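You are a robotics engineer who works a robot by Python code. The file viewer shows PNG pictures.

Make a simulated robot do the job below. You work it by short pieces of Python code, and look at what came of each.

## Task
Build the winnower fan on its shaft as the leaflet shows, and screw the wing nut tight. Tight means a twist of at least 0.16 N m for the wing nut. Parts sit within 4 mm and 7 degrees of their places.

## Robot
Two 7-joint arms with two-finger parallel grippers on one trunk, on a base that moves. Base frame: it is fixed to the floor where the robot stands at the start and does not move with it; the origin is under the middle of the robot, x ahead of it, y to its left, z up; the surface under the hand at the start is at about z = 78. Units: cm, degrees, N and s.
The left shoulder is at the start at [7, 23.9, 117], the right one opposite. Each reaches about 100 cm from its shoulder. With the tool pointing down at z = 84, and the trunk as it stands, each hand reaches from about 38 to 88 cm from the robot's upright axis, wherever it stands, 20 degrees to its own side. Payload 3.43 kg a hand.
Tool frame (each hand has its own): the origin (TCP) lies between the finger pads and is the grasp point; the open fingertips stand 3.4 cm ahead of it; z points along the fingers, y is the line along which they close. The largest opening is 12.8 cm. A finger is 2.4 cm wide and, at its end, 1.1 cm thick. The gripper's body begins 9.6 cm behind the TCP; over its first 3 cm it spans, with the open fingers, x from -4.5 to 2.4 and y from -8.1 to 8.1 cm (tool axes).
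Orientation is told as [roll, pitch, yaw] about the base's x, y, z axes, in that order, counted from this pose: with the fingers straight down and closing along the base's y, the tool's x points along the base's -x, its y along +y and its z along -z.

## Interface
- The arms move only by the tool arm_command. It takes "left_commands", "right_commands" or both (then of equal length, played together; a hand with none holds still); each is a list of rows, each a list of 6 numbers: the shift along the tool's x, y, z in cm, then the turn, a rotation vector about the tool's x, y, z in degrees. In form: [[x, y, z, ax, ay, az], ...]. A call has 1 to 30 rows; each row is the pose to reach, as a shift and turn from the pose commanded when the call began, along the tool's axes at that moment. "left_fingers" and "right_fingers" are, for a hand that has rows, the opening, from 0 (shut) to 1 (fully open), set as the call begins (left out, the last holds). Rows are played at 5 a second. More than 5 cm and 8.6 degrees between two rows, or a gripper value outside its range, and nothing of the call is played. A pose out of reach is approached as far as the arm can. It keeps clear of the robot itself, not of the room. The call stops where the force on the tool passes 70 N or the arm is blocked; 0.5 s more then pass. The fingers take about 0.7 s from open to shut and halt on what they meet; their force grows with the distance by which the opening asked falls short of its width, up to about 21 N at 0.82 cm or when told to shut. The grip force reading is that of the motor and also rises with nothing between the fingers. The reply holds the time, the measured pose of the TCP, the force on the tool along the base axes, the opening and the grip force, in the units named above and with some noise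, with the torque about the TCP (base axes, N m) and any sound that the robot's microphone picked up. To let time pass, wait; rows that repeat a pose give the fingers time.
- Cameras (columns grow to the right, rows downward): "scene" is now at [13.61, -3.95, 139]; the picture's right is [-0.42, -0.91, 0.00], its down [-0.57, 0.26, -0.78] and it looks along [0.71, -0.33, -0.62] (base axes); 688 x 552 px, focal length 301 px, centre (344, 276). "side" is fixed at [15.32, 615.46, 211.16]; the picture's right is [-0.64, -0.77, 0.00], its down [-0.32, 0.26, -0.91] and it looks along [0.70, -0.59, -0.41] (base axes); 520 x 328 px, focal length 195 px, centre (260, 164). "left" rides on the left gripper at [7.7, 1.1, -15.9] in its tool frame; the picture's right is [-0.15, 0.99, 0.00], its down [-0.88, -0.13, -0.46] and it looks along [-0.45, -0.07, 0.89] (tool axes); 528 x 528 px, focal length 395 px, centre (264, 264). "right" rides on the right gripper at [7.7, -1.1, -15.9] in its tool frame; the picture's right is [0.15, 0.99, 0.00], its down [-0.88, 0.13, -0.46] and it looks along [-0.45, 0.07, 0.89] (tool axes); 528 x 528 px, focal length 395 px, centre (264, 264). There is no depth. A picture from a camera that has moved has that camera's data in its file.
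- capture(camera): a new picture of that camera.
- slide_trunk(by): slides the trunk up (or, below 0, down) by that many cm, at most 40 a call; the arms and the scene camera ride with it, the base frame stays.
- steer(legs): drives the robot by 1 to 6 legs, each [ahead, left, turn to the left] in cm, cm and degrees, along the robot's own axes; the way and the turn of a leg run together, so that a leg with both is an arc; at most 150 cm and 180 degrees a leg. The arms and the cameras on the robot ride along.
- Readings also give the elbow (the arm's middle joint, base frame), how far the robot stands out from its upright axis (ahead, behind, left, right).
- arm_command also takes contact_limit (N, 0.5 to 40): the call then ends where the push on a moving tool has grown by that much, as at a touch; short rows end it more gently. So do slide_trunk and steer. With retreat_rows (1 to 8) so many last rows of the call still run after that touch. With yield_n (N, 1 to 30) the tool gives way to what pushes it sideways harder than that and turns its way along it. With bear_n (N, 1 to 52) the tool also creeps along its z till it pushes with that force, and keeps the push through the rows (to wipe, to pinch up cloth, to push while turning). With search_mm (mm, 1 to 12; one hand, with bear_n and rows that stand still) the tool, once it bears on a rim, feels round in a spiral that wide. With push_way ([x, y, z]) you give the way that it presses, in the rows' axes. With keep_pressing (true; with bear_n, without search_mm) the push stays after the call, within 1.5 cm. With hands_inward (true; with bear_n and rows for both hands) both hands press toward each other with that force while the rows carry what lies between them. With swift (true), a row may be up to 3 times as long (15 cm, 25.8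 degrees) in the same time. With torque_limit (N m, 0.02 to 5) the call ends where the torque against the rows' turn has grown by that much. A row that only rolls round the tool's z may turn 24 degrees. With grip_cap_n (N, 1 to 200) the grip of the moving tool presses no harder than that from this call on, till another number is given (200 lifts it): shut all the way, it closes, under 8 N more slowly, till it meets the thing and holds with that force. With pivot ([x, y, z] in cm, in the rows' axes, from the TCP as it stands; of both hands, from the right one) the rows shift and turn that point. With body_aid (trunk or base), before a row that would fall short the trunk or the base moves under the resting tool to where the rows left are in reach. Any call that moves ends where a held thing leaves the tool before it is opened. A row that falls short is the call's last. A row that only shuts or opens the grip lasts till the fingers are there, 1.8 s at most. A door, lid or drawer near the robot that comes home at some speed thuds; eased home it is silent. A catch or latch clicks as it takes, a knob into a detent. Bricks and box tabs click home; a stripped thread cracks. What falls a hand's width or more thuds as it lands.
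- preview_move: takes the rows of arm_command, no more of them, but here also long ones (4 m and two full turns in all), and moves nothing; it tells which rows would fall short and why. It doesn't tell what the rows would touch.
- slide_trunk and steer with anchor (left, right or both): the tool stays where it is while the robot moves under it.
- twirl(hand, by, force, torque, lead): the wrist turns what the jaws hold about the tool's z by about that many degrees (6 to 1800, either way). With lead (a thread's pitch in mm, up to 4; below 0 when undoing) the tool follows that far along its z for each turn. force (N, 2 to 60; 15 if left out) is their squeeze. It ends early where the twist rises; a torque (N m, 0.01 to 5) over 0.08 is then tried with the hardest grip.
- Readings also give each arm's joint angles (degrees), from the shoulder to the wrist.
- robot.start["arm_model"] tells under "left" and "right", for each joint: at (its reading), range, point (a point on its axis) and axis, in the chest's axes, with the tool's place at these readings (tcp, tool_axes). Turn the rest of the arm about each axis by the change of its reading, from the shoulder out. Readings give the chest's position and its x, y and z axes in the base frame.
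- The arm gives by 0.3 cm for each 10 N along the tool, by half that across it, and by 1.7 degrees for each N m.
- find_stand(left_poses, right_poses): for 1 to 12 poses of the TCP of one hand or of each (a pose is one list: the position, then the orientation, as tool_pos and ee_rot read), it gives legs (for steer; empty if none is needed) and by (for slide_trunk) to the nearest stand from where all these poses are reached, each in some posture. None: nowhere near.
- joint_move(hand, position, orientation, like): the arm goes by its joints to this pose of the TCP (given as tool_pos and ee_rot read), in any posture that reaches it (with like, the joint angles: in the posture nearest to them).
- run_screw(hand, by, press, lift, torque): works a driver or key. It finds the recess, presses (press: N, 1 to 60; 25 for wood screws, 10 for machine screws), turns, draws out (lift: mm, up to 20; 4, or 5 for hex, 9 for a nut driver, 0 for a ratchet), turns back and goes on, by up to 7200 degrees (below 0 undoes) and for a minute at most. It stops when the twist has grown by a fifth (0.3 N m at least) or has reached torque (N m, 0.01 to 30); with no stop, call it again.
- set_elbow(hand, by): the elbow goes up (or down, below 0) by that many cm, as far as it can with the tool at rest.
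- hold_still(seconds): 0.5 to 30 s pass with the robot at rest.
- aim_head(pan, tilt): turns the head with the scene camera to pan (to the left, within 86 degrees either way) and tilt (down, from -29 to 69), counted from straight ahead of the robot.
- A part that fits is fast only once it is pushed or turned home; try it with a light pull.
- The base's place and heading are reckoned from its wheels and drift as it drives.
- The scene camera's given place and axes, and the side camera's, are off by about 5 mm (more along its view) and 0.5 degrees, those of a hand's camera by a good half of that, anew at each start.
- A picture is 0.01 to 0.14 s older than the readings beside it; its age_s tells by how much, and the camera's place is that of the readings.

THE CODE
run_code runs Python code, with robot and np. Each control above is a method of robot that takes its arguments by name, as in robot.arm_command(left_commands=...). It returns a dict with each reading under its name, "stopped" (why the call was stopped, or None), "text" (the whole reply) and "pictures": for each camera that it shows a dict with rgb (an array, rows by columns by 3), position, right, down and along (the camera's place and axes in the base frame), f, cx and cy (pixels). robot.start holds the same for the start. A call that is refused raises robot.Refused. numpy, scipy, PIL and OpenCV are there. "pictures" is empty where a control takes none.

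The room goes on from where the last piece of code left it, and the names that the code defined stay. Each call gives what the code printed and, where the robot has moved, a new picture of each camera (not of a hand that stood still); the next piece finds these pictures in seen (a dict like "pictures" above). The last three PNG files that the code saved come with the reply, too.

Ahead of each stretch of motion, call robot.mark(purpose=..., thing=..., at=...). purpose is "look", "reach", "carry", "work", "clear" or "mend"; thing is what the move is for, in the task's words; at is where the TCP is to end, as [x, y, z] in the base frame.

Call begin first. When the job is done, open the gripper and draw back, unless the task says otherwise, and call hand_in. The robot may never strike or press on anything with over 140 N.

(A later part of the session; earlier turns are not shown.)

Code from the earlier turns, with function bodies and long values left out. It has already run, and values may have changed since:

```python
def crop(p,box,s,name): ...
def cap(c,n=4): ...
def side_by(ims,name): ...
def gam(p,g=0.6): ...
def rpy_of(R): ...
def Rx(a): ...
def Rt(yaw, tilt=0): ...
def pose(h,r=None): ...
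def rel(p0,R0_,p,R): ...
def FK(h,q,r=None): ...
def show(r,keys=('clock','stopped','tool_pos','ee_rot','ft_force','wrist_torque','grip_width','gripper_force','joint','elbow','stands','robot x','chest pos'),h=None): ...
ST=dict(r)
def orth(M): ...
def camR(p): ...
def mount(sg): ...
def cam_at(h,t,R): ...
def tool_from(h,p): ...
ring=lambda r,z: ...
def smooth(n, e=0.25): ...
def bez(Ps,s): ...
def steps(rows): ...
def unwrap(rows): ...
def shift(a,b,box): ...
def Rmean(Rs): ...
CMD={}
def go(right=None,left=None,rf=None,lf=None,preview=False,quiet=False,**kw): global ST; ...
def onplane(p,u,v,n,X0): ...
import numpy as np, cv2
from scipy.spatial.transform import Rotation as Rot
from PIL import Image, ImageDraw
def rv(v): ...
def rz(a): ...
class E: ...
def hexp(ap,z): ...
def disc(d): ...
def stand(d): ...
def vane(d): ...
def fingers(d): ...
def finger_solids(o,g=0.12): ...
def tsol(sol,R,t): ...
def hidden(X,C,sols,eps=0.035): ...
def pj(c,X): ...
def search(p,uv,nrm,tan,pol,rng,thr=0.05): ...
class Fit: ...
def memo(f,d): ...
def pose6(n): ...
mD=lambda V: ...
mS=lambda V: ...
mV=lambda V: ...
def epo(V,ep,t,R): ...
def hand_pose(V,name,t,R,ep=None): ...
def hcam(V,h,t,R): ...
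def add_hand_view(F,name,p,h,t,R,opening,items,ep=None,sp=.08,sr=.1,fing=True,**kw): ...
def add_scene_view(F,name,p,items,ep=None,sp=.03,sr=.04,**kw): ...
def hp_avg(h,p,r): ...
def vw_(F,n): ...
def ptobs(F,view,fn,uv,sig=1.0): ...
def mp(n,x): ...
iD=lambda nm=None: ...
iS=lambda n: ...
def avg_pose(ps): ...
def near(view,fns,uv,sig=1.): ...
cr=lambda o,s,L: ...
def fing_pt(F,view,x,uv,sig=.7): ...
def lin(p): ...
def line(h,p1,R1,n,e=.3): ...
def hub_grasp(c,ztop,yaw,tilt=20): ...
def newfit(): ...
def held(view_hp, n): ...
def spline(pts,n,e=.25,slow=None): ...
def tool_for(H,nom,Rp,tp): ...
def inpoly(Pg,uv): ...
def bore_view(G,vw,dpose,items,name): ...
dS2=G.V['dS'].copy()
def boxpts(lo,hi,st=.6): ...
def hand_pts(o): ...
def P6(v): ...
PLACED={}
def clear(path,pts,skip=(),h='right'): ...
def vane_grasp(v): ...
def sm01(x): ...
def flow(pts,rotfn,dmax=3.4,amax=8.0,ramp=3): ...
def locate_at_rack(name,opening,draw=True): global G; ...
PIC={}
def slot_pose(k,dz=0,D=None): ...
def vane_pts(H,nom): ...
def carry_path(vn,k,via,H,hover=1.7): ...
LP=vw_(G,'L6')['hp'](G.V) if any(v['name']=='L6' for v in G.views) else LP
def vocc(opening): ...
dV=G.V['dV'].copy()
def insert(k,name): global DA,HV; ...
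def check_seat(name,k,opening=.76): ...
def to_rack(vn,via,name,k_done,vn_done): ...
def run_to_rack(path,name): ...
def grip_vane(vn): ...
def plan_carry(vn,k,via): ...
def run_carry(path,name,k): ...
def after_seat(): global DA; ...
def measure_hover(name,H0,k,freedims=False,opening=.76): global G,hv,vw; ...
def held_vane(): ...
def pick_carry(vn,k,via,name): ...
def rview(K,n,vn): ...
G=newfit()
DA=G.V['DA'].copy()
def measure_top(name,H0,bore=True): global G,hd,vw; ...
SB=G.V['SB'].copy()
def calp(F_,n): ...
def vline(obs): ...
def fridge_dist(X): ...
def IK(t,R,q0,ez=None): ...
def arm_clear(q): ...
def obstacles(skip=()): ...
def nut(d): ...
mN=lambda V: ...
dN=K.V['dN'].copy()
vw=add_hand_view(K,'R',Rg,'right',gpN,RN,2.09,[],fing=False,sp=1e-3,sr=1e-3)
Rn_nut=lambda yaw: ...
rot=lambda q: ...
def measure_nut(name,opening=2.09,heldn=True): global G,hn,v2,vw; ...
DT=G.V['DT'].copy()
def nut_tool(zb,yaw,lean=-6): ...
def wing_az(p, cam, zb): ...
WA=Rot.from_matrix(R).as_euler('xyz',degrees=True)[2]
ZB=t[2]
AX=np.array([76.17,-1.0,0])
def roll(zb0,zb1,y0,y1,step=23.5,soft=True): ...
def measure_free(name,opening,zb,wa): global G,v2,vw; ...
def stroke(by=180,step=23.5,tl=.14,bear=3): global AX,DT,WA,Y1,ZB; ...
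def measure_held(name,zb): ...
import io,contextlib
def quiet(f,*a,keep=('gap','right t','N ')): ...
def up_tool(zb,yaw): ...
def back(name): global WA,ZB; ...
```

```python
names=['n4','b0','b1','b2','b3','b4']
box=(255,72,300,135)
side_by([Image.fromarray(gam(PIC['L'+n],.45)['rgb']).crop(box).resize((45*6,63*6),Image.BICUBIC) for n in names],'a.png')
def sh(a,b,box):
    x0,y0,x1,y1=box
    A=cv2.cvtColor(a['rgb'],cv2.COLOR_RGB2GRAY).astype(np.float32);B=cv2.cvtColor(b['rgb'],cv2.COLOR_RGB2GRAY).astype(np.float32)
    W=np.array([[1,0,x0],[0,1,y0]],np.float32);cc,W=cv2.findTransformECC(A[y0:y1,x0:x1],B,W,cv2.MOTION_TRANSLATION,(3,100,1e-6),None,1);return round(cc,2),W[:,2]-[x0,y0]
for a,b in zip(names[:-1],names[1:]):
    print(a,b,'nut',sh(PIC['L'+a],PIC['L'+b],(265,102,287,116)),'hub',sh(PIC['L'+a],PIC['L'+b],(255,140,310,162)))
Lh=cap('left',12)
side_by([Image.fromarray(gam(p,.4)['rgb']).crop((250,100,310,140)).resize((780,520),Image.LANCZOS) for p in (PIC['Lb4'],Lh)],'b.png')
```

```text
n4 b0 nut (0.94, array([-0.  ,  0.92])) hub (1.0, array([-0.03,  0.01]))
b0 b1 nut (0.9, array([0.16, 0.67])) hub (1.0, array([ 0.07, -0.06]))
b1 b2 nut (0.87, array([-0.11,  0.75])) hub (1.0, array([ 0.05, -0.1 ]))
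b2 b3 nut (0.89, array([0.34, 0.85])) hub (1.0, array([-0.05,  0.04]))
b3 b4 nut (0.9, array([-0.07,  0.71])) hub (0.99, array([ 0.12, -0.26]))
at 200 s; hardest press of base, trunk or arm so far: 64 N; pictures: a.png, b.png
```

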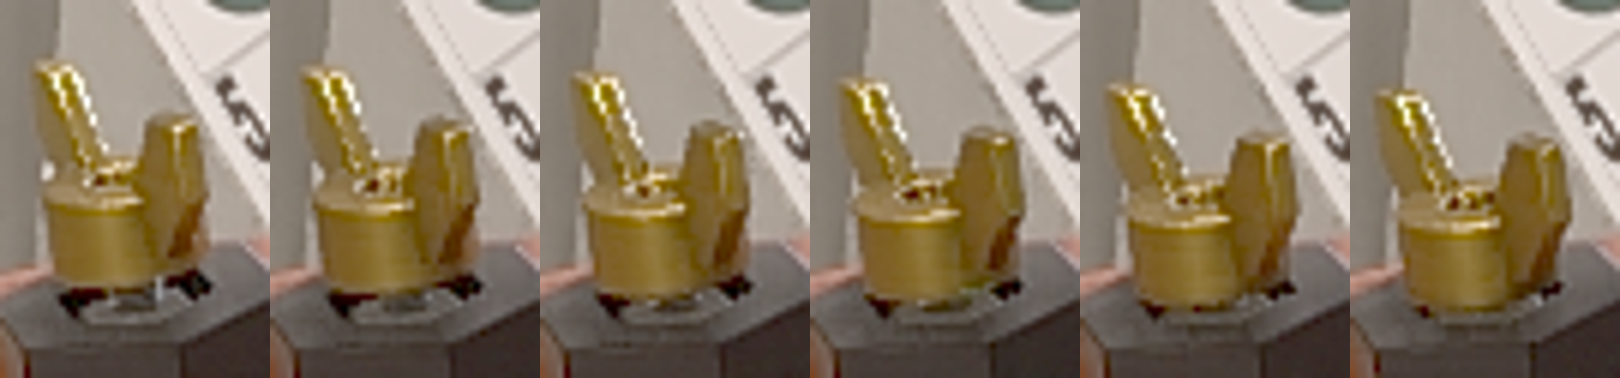

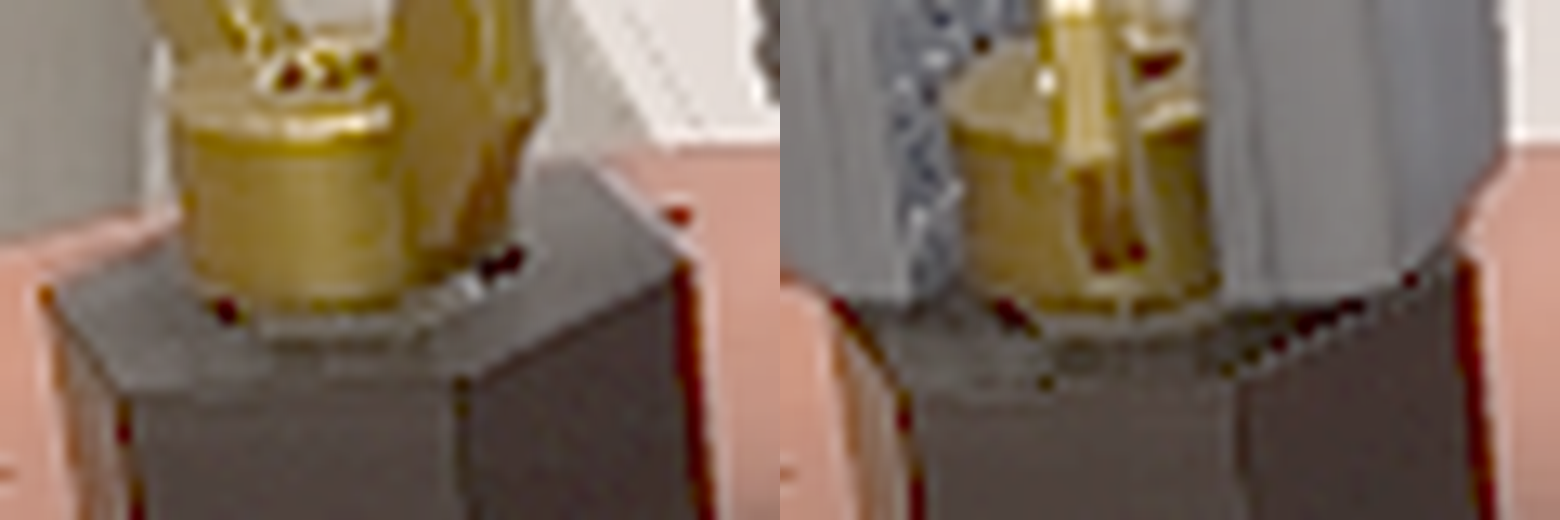

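```python
CMD['right']=vw['hp'](G.V);p0,R0_=CMD['right'];yA=rpy_of(R0_)[2];print(yA)
path=[(p0,R0_@rz(2.5*(i+1))) for i in range(24)]
r=go(right=path,bear_n=3,torque_limit=.22);print(r['text'][-330:]);print('turned',yA-r['right_ee_rot'][2])
quiet(measure_held,'h5',pose('right')[0][2]-3.65);print(G.V['DT'])
```

```text
-98.12642150204834
right t 205.4 pos [76.15 -0.97 98.72] err [ 0.01  0.04 -0.01] [0.39 0.24 0.72] F [-2.0, 1.0, 2.6] T [-0.01, 0.0, 0.07] grip 1.98 21.0 stop None
    {"right joints allow a turn about the tool's z of": [130.0, -200.0], 'stops so far': 1}
el left (down, up): [-65.3, 28.7]
robot x, y, heading: [9.94, 13.15, -0.3]
stands out: [75.5, 29.9, 61.3, 48.6]
chest position: [10.29, 12.95, 117.26]
chest axes: [[1.0, -0.0031, -0.0039], [0.0031, 1.0, -0.0007], [0.0039, 0.0006, 1.0]]
head pan, tilt: [-24.7, 38.3]
hardest press of base, trunk or arm so far: 64 N
stops so far: 1
turned 59.27357849795166
N [76.158 -1.038 94.947 44.212  0.116 -0.168] +- [0.03 0.03 0.08 0.43 0.86 0.78]
gap -0.006616160025234574 fingertip mid - nut [-0.    0.01  0.37] [  -0.07   -0.25 -157.78] hand-cmd [ 0.03 -0.01 -0.  ]
[76.14 -1.02 92.73 30.58  0.1   0.04]
at 205 s; hardest press of base, trunk or arm so far: 64 N; pictures: scene, right, side, a.png
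```

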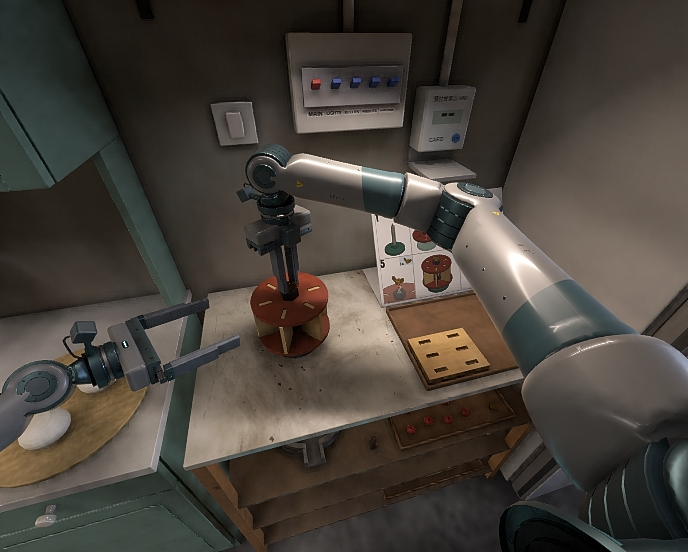

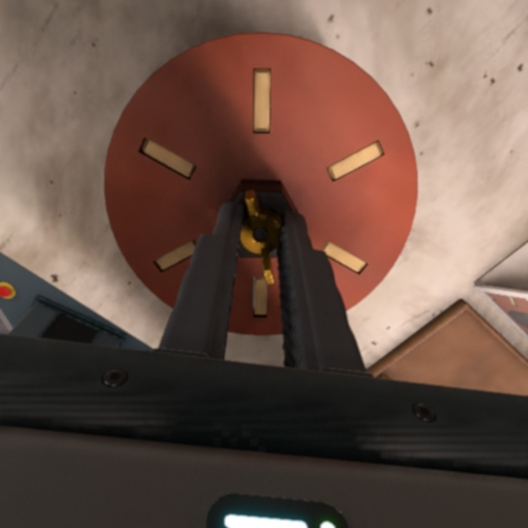

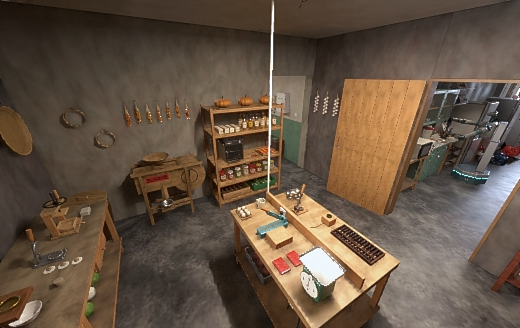

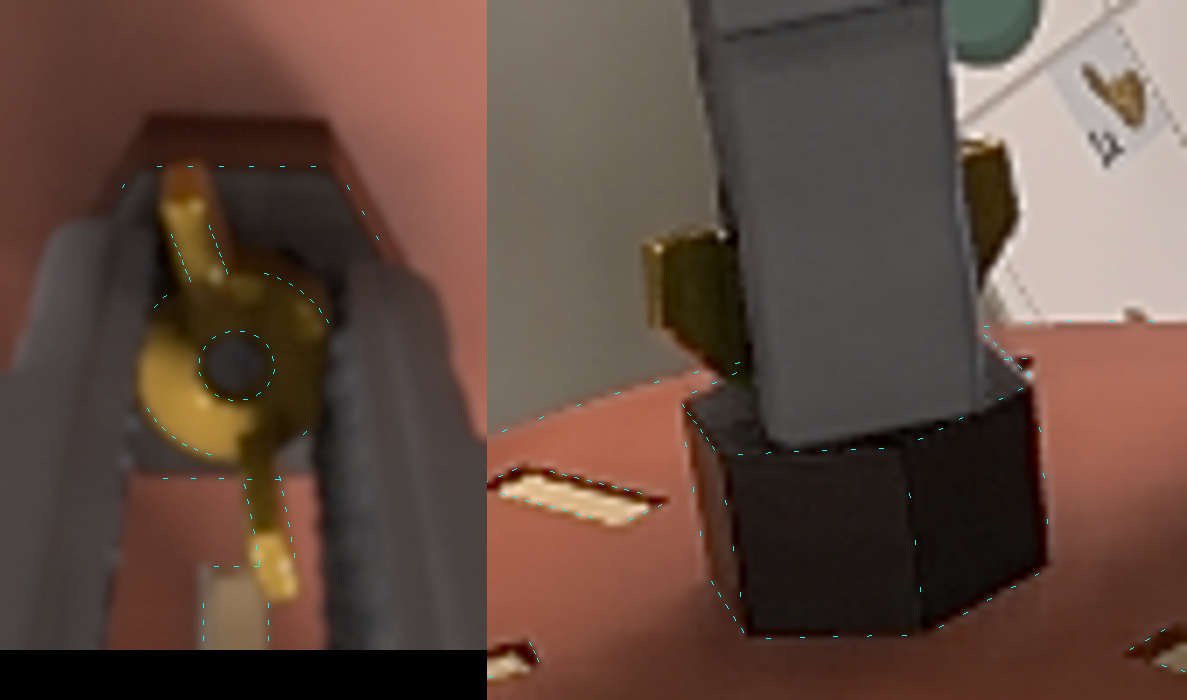

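```python
t,R=vw['hp'](G.V);c=CMD['right'];p0,R0_=c;yA=rpy_of(R0_)[2];print(yA)
path=[(p0,R0_@rz(5*(i+1))) for i in range(18)]
r=go(right=path,bear_n=3,torque_limit=.17);print('turned',(yA-r['right_ee_rot'][2])%360)
quiet(measure_held,'h6',pose('right')[0][2]-3.65);print(G.V['DT'])
```

```text
-158.12696920787494
right t 209.6 pos [76.15 -0.95 98.74] err [0.01 0.06 0.02] [ 0.45 -0.17  0.43] F [-0.6, 3.1, 3.2] T [0.08, 0.11, 0.02] grip 1.98 20.9 stop None
    {"right joints allow a turn about the tool's z of": [40.0, -290.0], 'stops so far': 1}
turned 89.57303079212505
N [ 76.188  -1.039  95.059 315.101   0.395   0.977] +- [0.03 0.02 0.02 0.31 0.52 0.71]
gap 0.10528696526062875 fingertip mid - nut [-0.03 -0.01  0.22] [  0.01  -0.15 112.22] hand-cmd [ 0.02 -0.04 -0.06]
[76.13 -1.03 92.73 30.12 -0.01  0.09]
at 210 s; hardest press of base, trunk or arm so far: 64 N; pictures: scene, right, side, a.png
```

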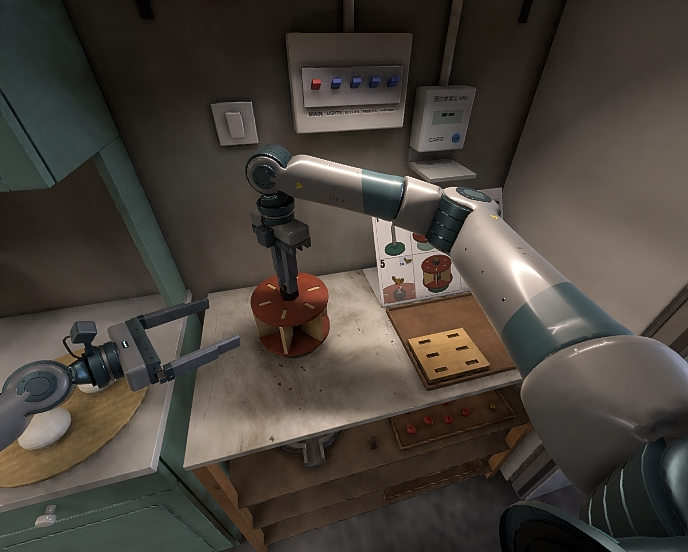

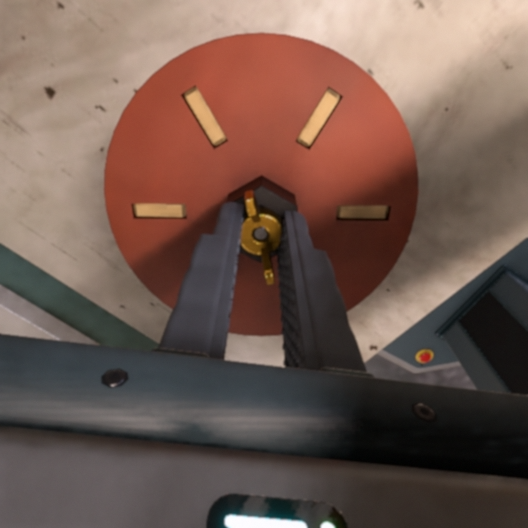

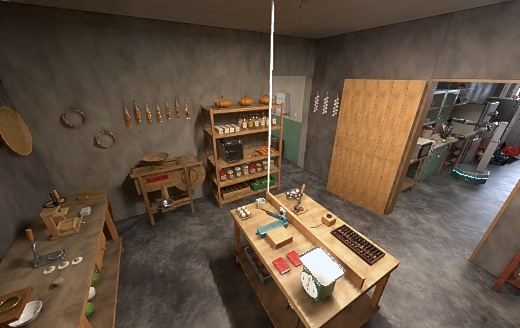

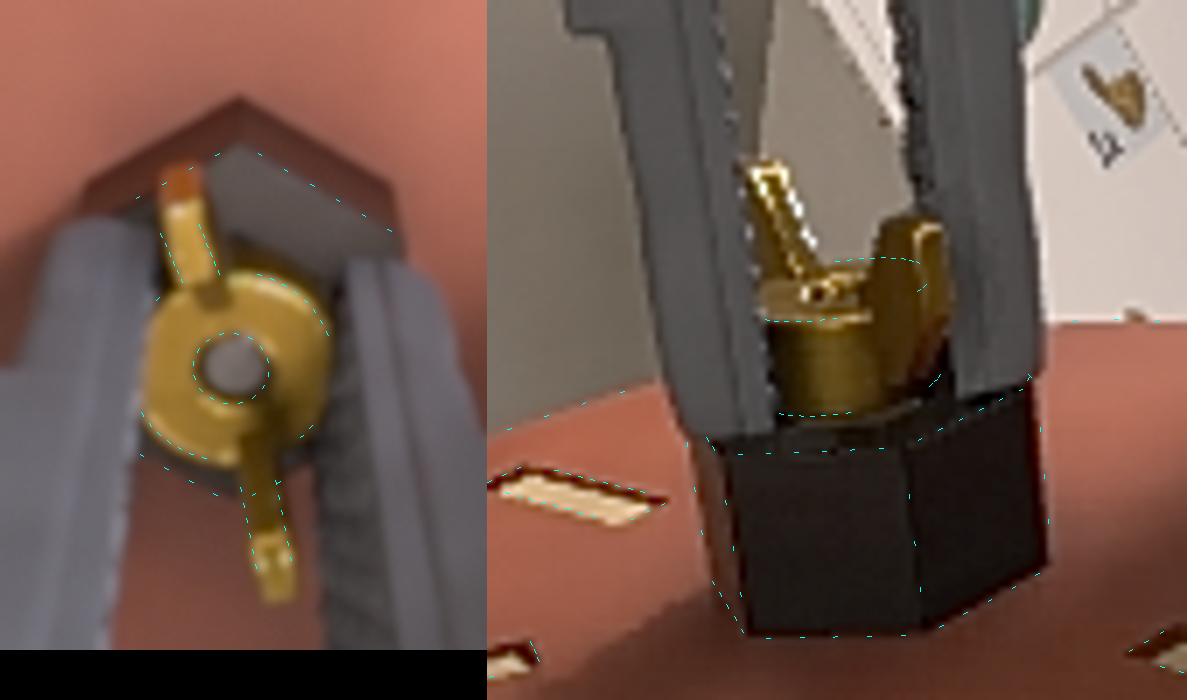

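```python
quiet(back,'b5');quiet(stroke,180,7,.2)
quiet(measure_held,'h7',pose('right')[0][2]-3.65)
print(ST['stopped'],ST['right_wrist_torque'],ST['right_ee_rot'],G.V['DT'])
```

```text
N [ 76.131  -1.031  95.033 315.105   0.045  -0.941] +- [0.02 0.03 0.02 0.35 0.56 0.65]
gap 0.07900303901203332 fingertip mid - nut [ 0.05 -0.02  0.28] [ -0.06   0.03 -67.15] hand-cmd [ 0.03 -0.02 -0.1 ]
right t 217.6 pos [75.98 -0.99 98.68] err [-0.17  0.04 -0.1 ] [ 0.26  0.22 72.45] F [-3.5, 0.5, 0.4] T [0.06, -0.02, -0.04] grip 1.98 20.9 stop stopped in row 20 (right hand): the torque gre
N [76.136 -1.075 94.912 27.784  0.603 -0.894] +- [0.03 0.03 0.08 0.38 0.77 0.82]
gap -0.04591718248574095 fingertip mid - nut [-0.01  0.05  0.36] [  -0.07   -0.36 -174.8 ] hand-cmd [ 0.17 -0.03 -0.01]
stopped in row 20 (right hand): the torque grew by the amount asked; the commanded pose is now the measured one [0.06, -0.02, -0.04] [-0.1, -0.3, -174.7] [76.16 -1.01 92.74 30.77  0.08 -0.  ]
at 218 s; hardest press of base, trunk or arm so far: 64 N; pictures: scene, right, side, a.png
```

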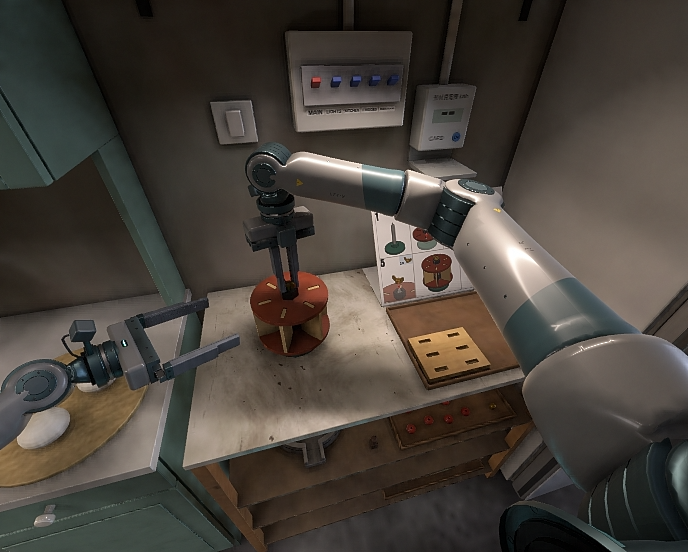

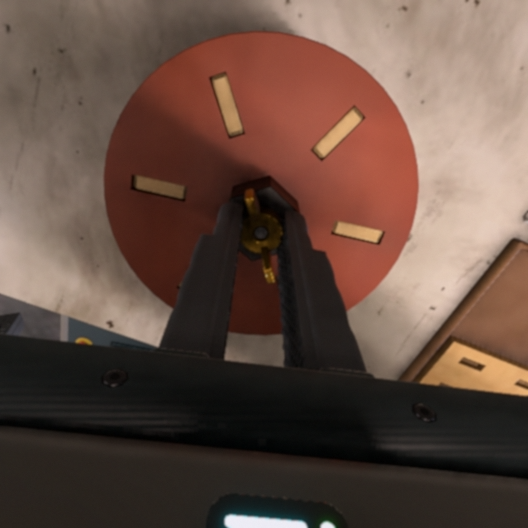

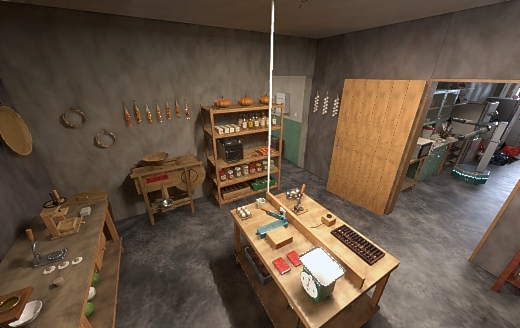

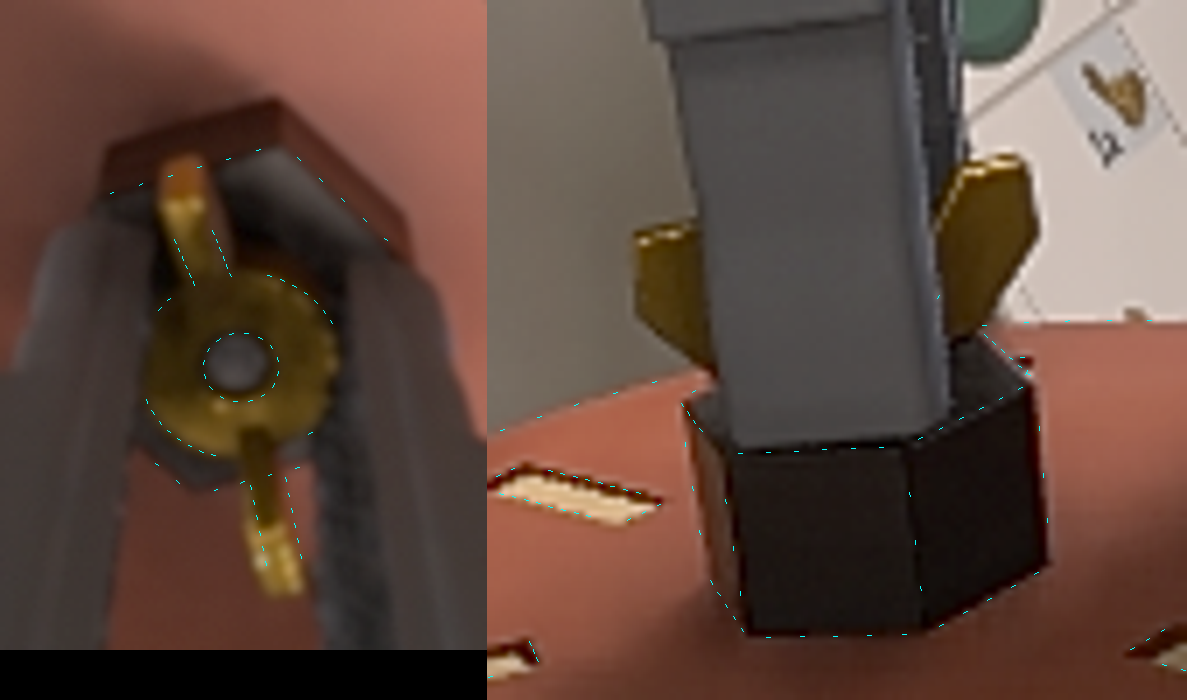

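```python
CMD['right']=vw['hp'](G.V);p0,R0_=CMD['right'];yA=rpy_of(R0_)[2];W0_=G.V['N'][3]
path=[(p0,R0_@rz(a)) for a in (1,2,3,4,4,4)]
r=go(right=path,torque_limit=.36);print('turned',(yA-r['right_ee_rot'][2]));print([ (k,v) for k,v in r.items() if 'mean' in k])
Lq=cap('left',4);print(sh(PIC['Lh7'],Lq,(290,83,306,115)),sh(PIC['Lh7'],Lq,(160,150,380,200)))
```

```text
right t 218.8 pos [75.99 -0.98 98.68] err [-0.16  0.04  0.01] [0.05 0.24 0.6 ] F [-2.0, 0.1, -0.5] T [0.0, -0.02, 0.08] grip 1.98 20.5 stop None
    {'left_mean force': [-0.44, -0.04, -0.46], 'right_mean force': [-2.6, 0.61, -0.34], "right joints allow a turn about the tool's z of": [110.0, -230.0], 'stops so far': 1}
turned 3.4011271310267546
[('left_mean force', [-0.44, -0.04, -0.46]), ('right_mean force', [-2.6, 0.61, -0.34])]
(0.96, array([0.38, 0.28])) (0.99, array([-0. ,  0.1]))
at 219 s; hardest press of base, trunk or arm so far: 64 N; pictures: scene, right, side
```

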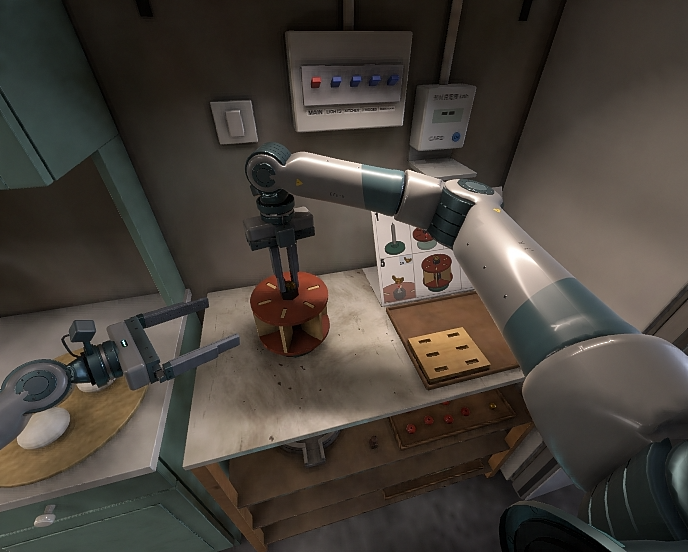

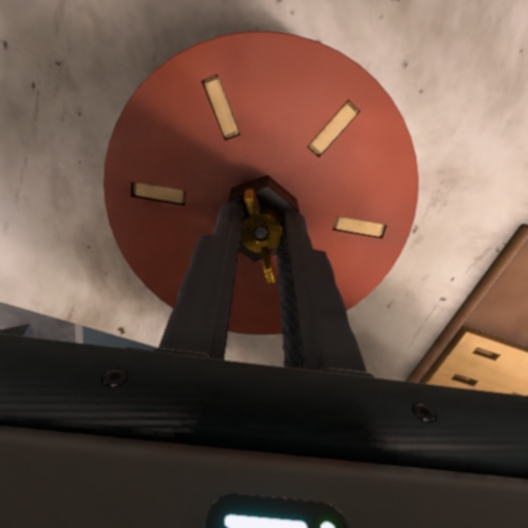

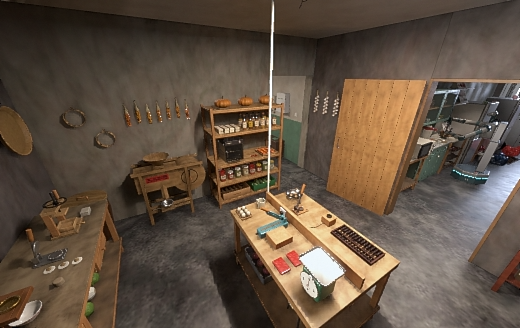

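```python
p0,R0_=CMD['right'];yA=pose('right')[1];
path=[(p0+[0,0,-.03*(i+1)/30],R0_@rz(2.8*(i+1))) for i in range(30)]
r=go(right=path,torque_limit=.2);print('turned',Rot.from_matrix(yA.T@pose('right')[1]).as_rotvec(degrees=True))
quiet(measure_held,'h8',pose('right')[0][2]-3.65);print(G.V['DT'],ST['right_ee_rot'])
```

```text
right t 223.4 pos [76.28 -0.92 98.67] err [0.13 0.1  0.03] [ 0.49 -0.05 37.8 ] F [1.8, 1.1, 0.2] T [0.03, -0.09, 0.04] grip 1.99 21.0 stop stopped in row 19 (right hand): the torque grew by the amount asked; the commanded pose is now the measured one
    {"right joints allow a turn about the tool's z of": [70.0, -270.0], 'stops so far': 1}
turned [ 0.26  0.09 46.8 ]
N [ 76.145  -1.036  95.022 337.606   1.418  -0.542] +- [0.03 0.02 0.02 0.38 0.49 0.74]
gap 0.06409663726341508 fingertip mid - nut [ 0.07 -0.03  0.23] [  0.16  -0.54 134.94] hand-cmd [-0.04 -0.17 -0.02]
[76.16 -1.02 92.74 30.39  0.02  0.05] [0.1, -0.5, 135.0]
at 223 s; hardest press of base, trunk or arm so far: 64 N; pictures: scene, right, side, a.png
```

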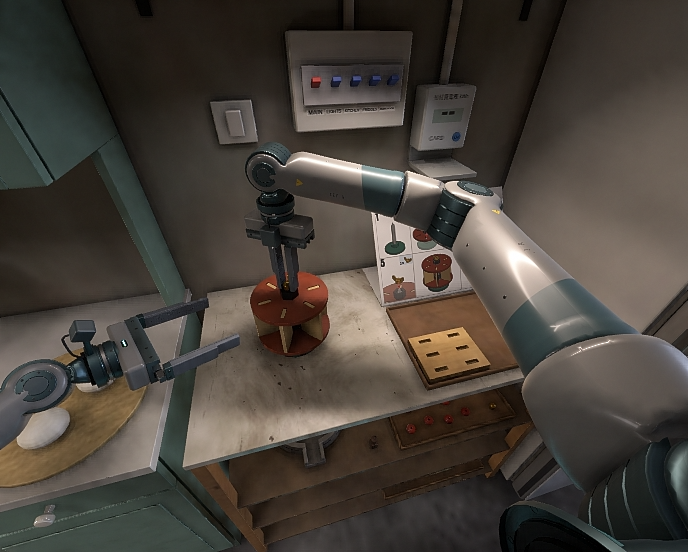

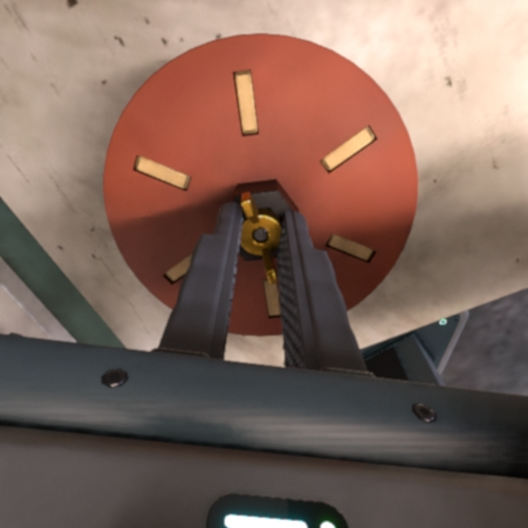

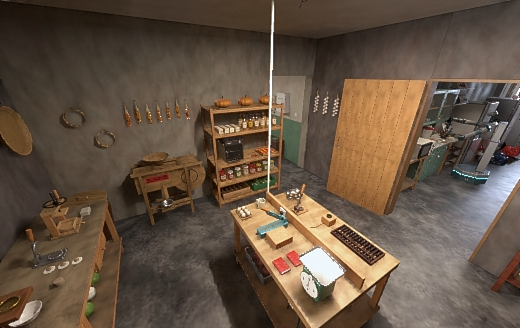

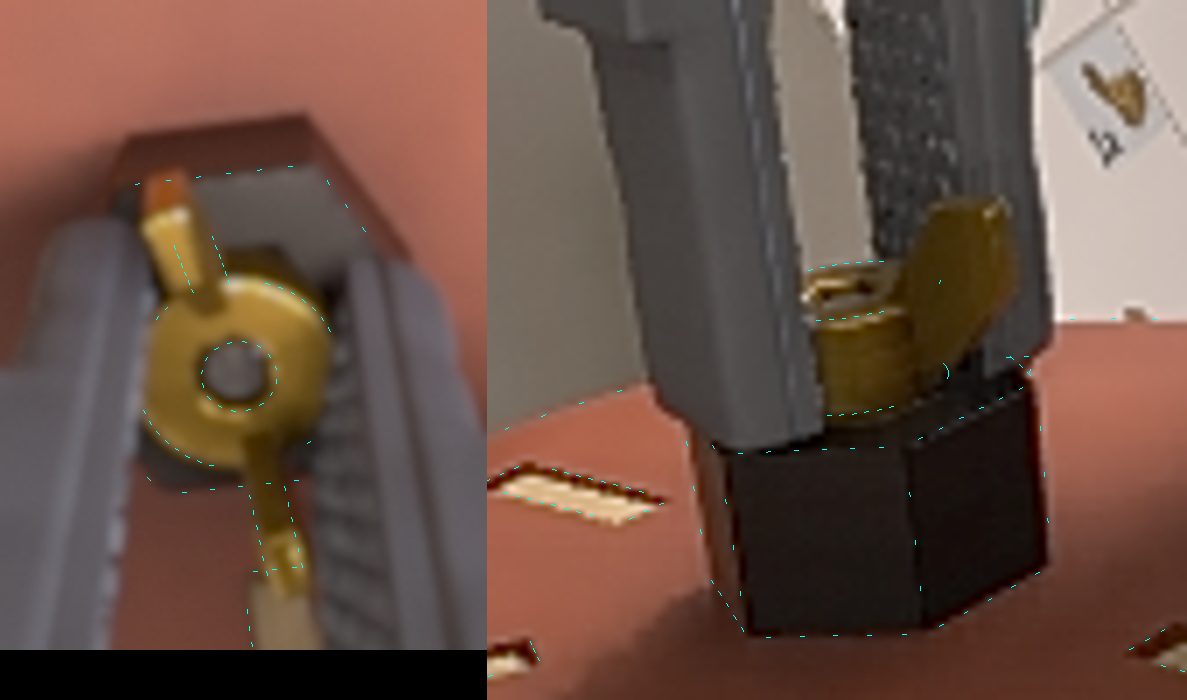

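```python
CMD['right']=vw['hp'](G.V);p0,R0_=CMD['right'];yA=pose('right')[1]
La=cap('left',5)
path=[(p0,R0_@rz(a)) for a in (1,2,3,4,4,4)]
r=go(right=path,torque_limit=.4);print('turned',Rot.from_matrix(yA.T@pose('right')[1]).as_rotvec(degrees=True))
Lq=cap('left',5);Rq=cap('right',4);print('wing',sh(La,Lq,(284,91,301,112)),'disc',sh(La,Lq,(160,150,380,200)))
side_by([Image.fromarray(gam(p,.7)['rgb']).crop((220,175,300,295)).resize((480,720),Image.BICUBIC) for p in (PIC['Rh7'],PIC['Rh8'],Rq)],'a.png')
```

```text
right t 225.0 pos [76.25 -0.88 98.67] err [0.01 0.21 0.02] [-0.1  -0.08  0.66] F [0.2, 0.7, -0.8] T [0.01, 0.01, 0.24] grip 2.02 21.0 stop None
    {'left_mean force': [-0.01, 0.08, -0.29], 'right_mean force': [0.58, 0.0, 0.19], "right joints allow a turn about the tool's z of": [60.0, -280.0], 'stops so far': 1}
turned [-0.07  0.09  3.4 ]
wing (0.87, array([ 0.06, -0.15])) disc (1.0, array([ 0.08, -0.03]))
at 225 s; hardest press of base, trunk or arm so far: 64 N; pictures: scene, right, side, a.png
```

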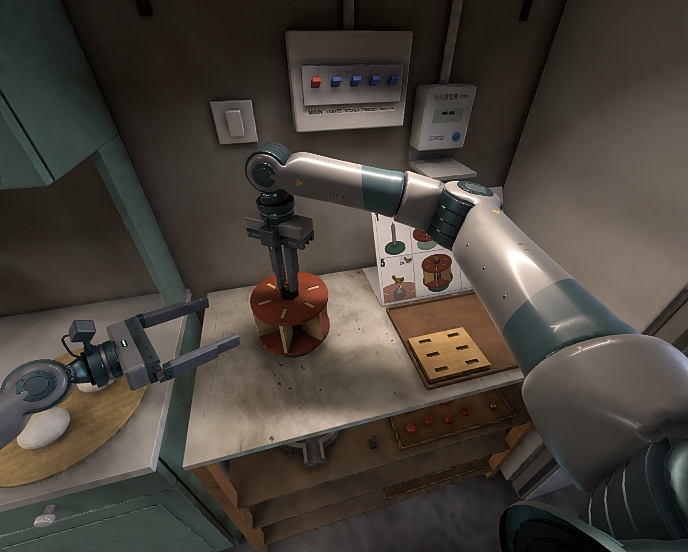

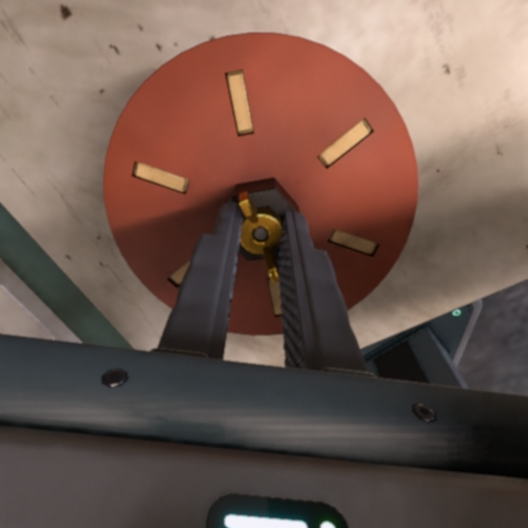

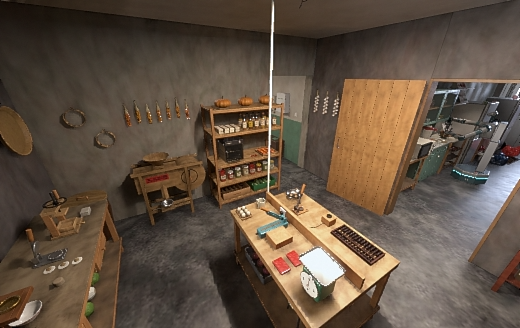

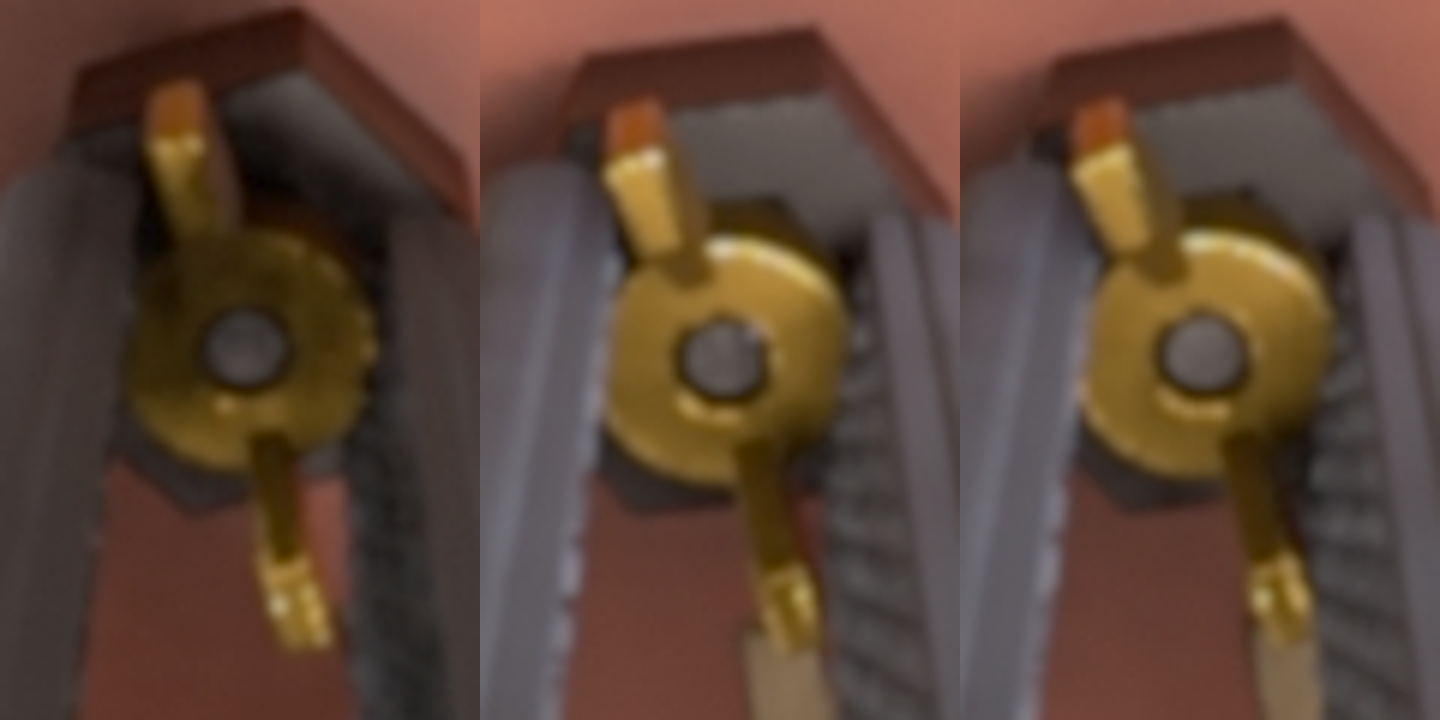

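```python
p0,R0_=CMD['right'];yA=pose('right')[1]
path=[(p0,R0_@rz(a)) for a in (1,2,2.5,2.5)]
r=go(right=path);print('turned',Rot.from_matrix(yA.T@pose('right')[1]).as_rotvec(degrees=True));print(r['text'][-260:])
Lr=cap('left',5);print('wing',sh(Lq,Lr,(284,91,301,112)),'disc',sh(Lq,Lr,(160,150,380,200)))
```

```text
right t 226.0 pos [76.25 -0.87 98.67] err [0.01 0.22 0.02] [-0.07  0.05  0.66] F [0.0, 0.5, 0.1] T [0.03, -0.03, 0.24] grip 2.02 21.0 stop None
    {"right joints allow a turn about the tool's z of": [60.0, -280.0], 'stops so far': 1}
turned [-0.08 -0.11  2.5 ]
-0.3]
stands out: [74.6, 29.9, 61.3, 48.6]
chest position: [10.3, 12.97, 117.04]
chest axes: [[1.0, -0.0031, -0.0045], [0.0031, 1.0, -0.0005], [0.0045, 0.0005, 1.0]]
head pan, tilt: [-24.7, 38.3]
hardest press of base, trunk or arm so far: 64 N
stops so far: 1
wing (0.91, array([0.15, 0.01])) disc (1.0, array([0.02, 0.02]))
at 226 s; hardest press of base, trunk or arm so far: 64 N; pictures: scene, side
```

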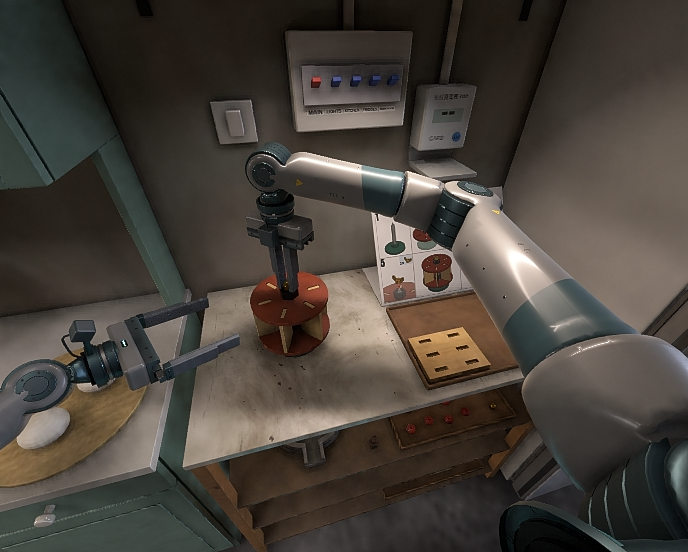

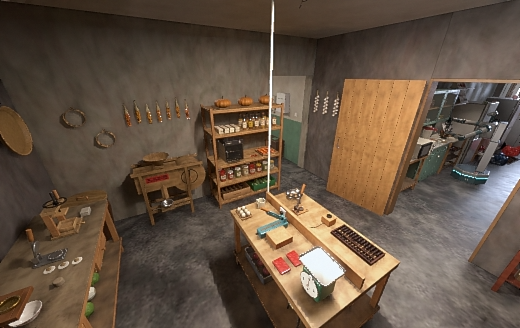

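```python
p0,R0_=CMD['right']
path=[(p0,R0_)]+flow([p0,p0+[0,0,3],p0+[-1,-1,5.5],p0+[-9,-10,8]],lambda q:R0_)
pv=robot.preview_move(right_commands=unwrap([rel(*CMD['right'],*q) for q in path]))['text'];print(pv)
assert 'every row' in pv
robot.mark(purpose='clear',thing='wing nut',at=list(map(float,path[-1][0])))
r=go(right=path,rf=7.5)
Lf=cap('left',8);Sf=cap('scene',6)
K=newfit();K.add('dV',dV,0);K.add('dS',dS2,0);K.add('dN',dN,0);K.add('DA',DA,[.1,.1,.1,.1,1,1]);K.add('DT',DT,[.1,.1,.1,2,1,1]);K.add('SB',SB,[.1,.1,.03,1,0,0]);K.add('N',[76.16,-1.03,94.98,-26,0,0],[.1,.1,.15,0,1,1])
for n,v in PLACED.items():K.add('P'+n,v,[.08,.08,.02,1,1.5,1.5])
pls=[(mV,pose6('P'+n),['vside']) for n in PLACED]
add_hand_view(K,'L',Lf,'left',*LP,12.8,[(mD,pose6('DA'),['rim','rimb','hub']),(mD,pose6('DT'),['rim','rimb','slot','hub','hubb']),(mS,pose6('SB'),['baseb','hexv']),(mN,pose6('N'),['nt','nb'])]+pls,fing=False,sp=.03,sr=.05)
add_scene_view(K,'S',Sf,[(mD,pose6('DA'),['rim','rimb']),(mD,pose6('DT'),['rim','rimb'])]+pls,sp=.06,sr=.08)
K.run((2,1.5,1.5));K.report(['SB','DA','DT','N']+['P'+n for n in PLACED])
crop(gam(Lf,.7),(160,70,400,330),4.2,'a.png');crop(gam(Lf,.5),(245,80,315,145),12,'b.png')
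```

```text
every row is in reach
right t 228.9 pos [ 67.21 -11.02 106.49] err [-0.03  0.07 -0.16] [-0.01 -0.03  0.26] F [-1.5, -0.6, 0.9] T [-0.01, 0.01, 0.0] grip 7.44 0.0 stop None
    {"right joints allow a turn about the tool's z of": [60.0, -280.0], 'stops so far': 1}
SB [76.154 -1.006 81.76  29.805  0.     0.   ] +- [0.03 0.05 0.03 0.92 0.   0.  ]
DA [76.134 -0.982 82.733 30.498  0.37   0.192] +- [0.03 0.04 0.05 0.1  0.25 0.24]
DT [76.137 -0.98  92.753 30.267 -0.003  0.085] +- [0.03 0.03 0.03 0.16 0.07 0.07]
N [ 76.177  -1.046  94.974 -26.      0.081  -0.928] +- [0.04 0.09 0.04 0.   0.52 0.72]
PV21 [76.126  4.861 82.752 90.455 -0.229 -0.118] +- [0.03 0.05 0.02 0.23 0.51 0.31]
PV11 [81.284  1.985 82.777 30.202 -0.291 -0.055] +- [0.05 0.07 0.02 1.   1.26 0.88]
PV01 [ 81.295  -3.942  82.784 150.292   0.024   0.159] +- [0.08 0.08 0.02 1.   1.5  1.5 ]
PV20 [ 70.988   1.933  82.755 150.735  -0.031   0.036] +- [0.03 0.05 0.02 0.32 0.49 0.21]
PV10 [71.093 -4.015 82.752 30.412 -0.046  0.034] +- [0.04 0.05 0.02 0.78 0.57 0.63]
PV00 [76.196 -6.908 82.768 90.49  -0.558 -0.14 ] +- [0.06 0.06 0.02 0.86 1.29 1.34]
L:486/0.27 S:288/0.21
at 229 s; hardest press of base, trunk or arm so far: 64 N; pictures: scene, right, side, a.png, b.png
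```

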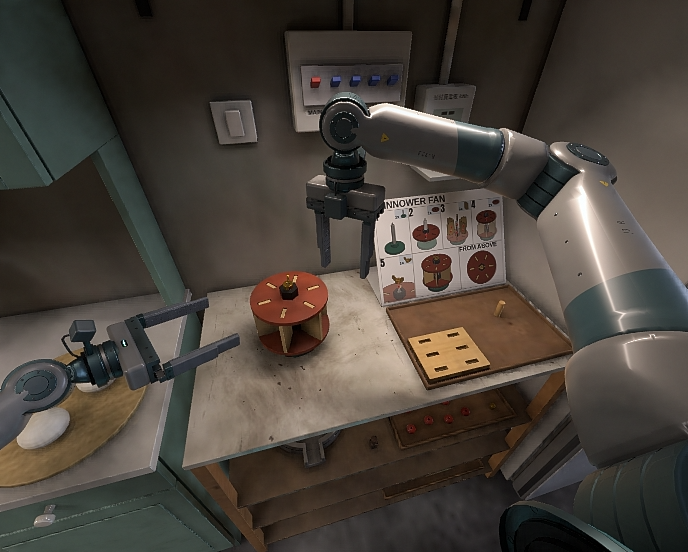

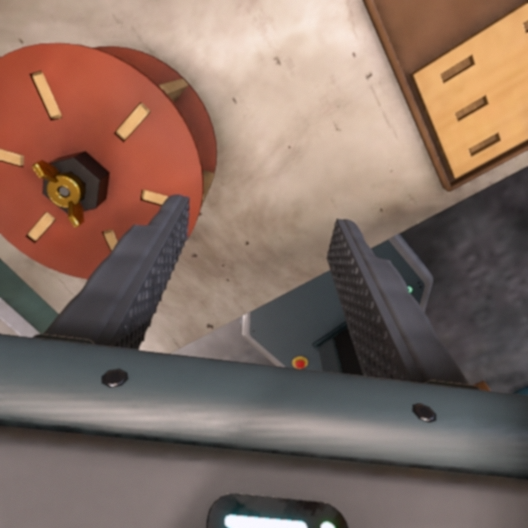

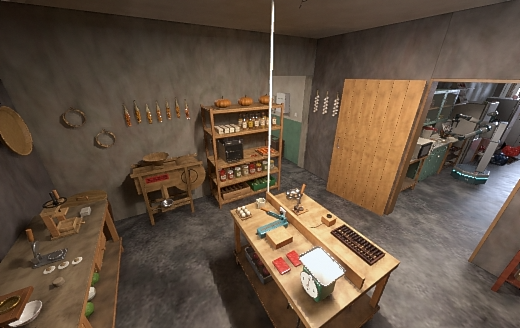

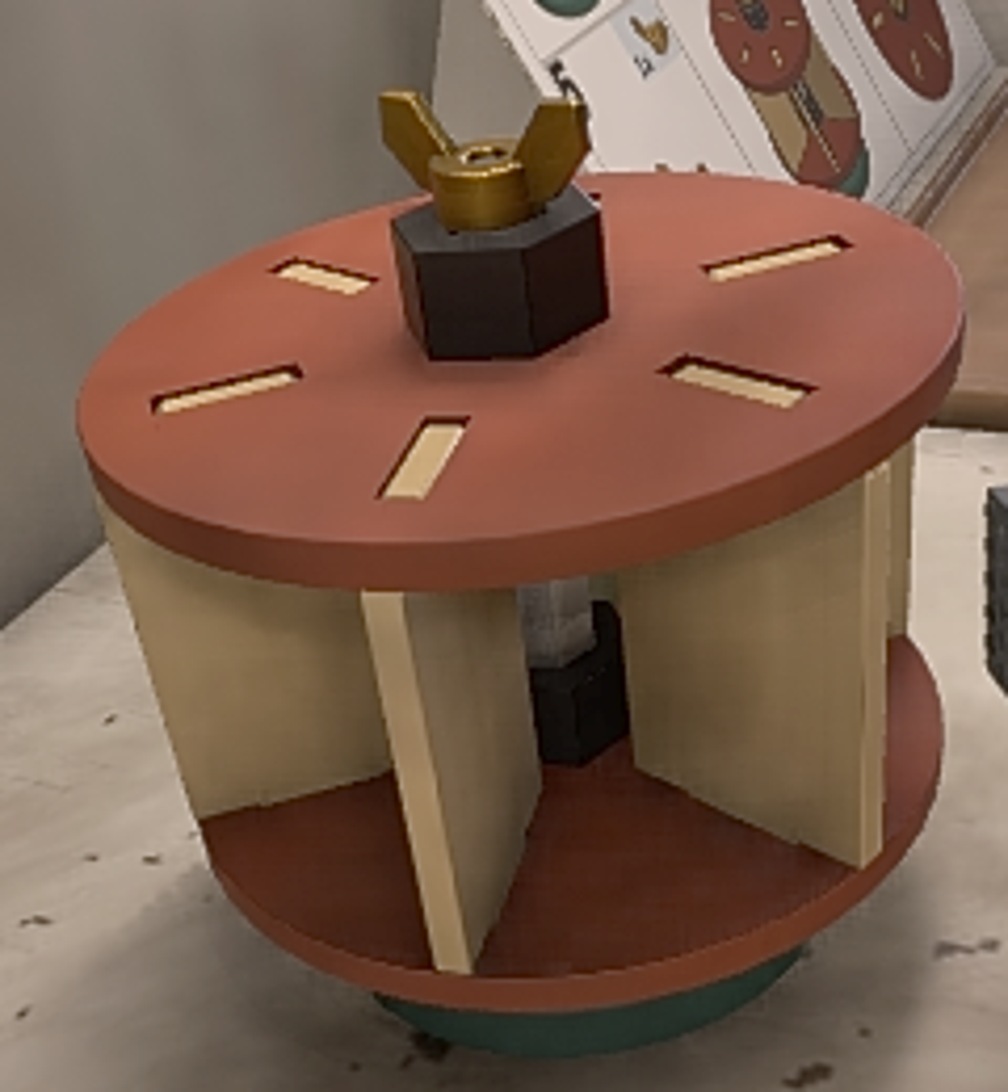

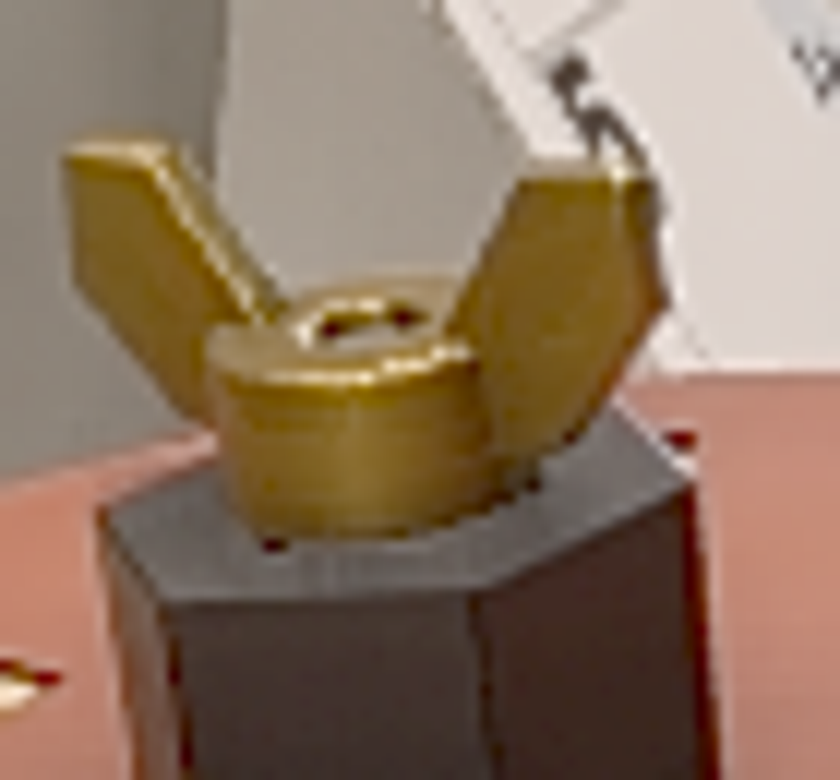

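Request:
hand_in()

```text
Handed in.
```

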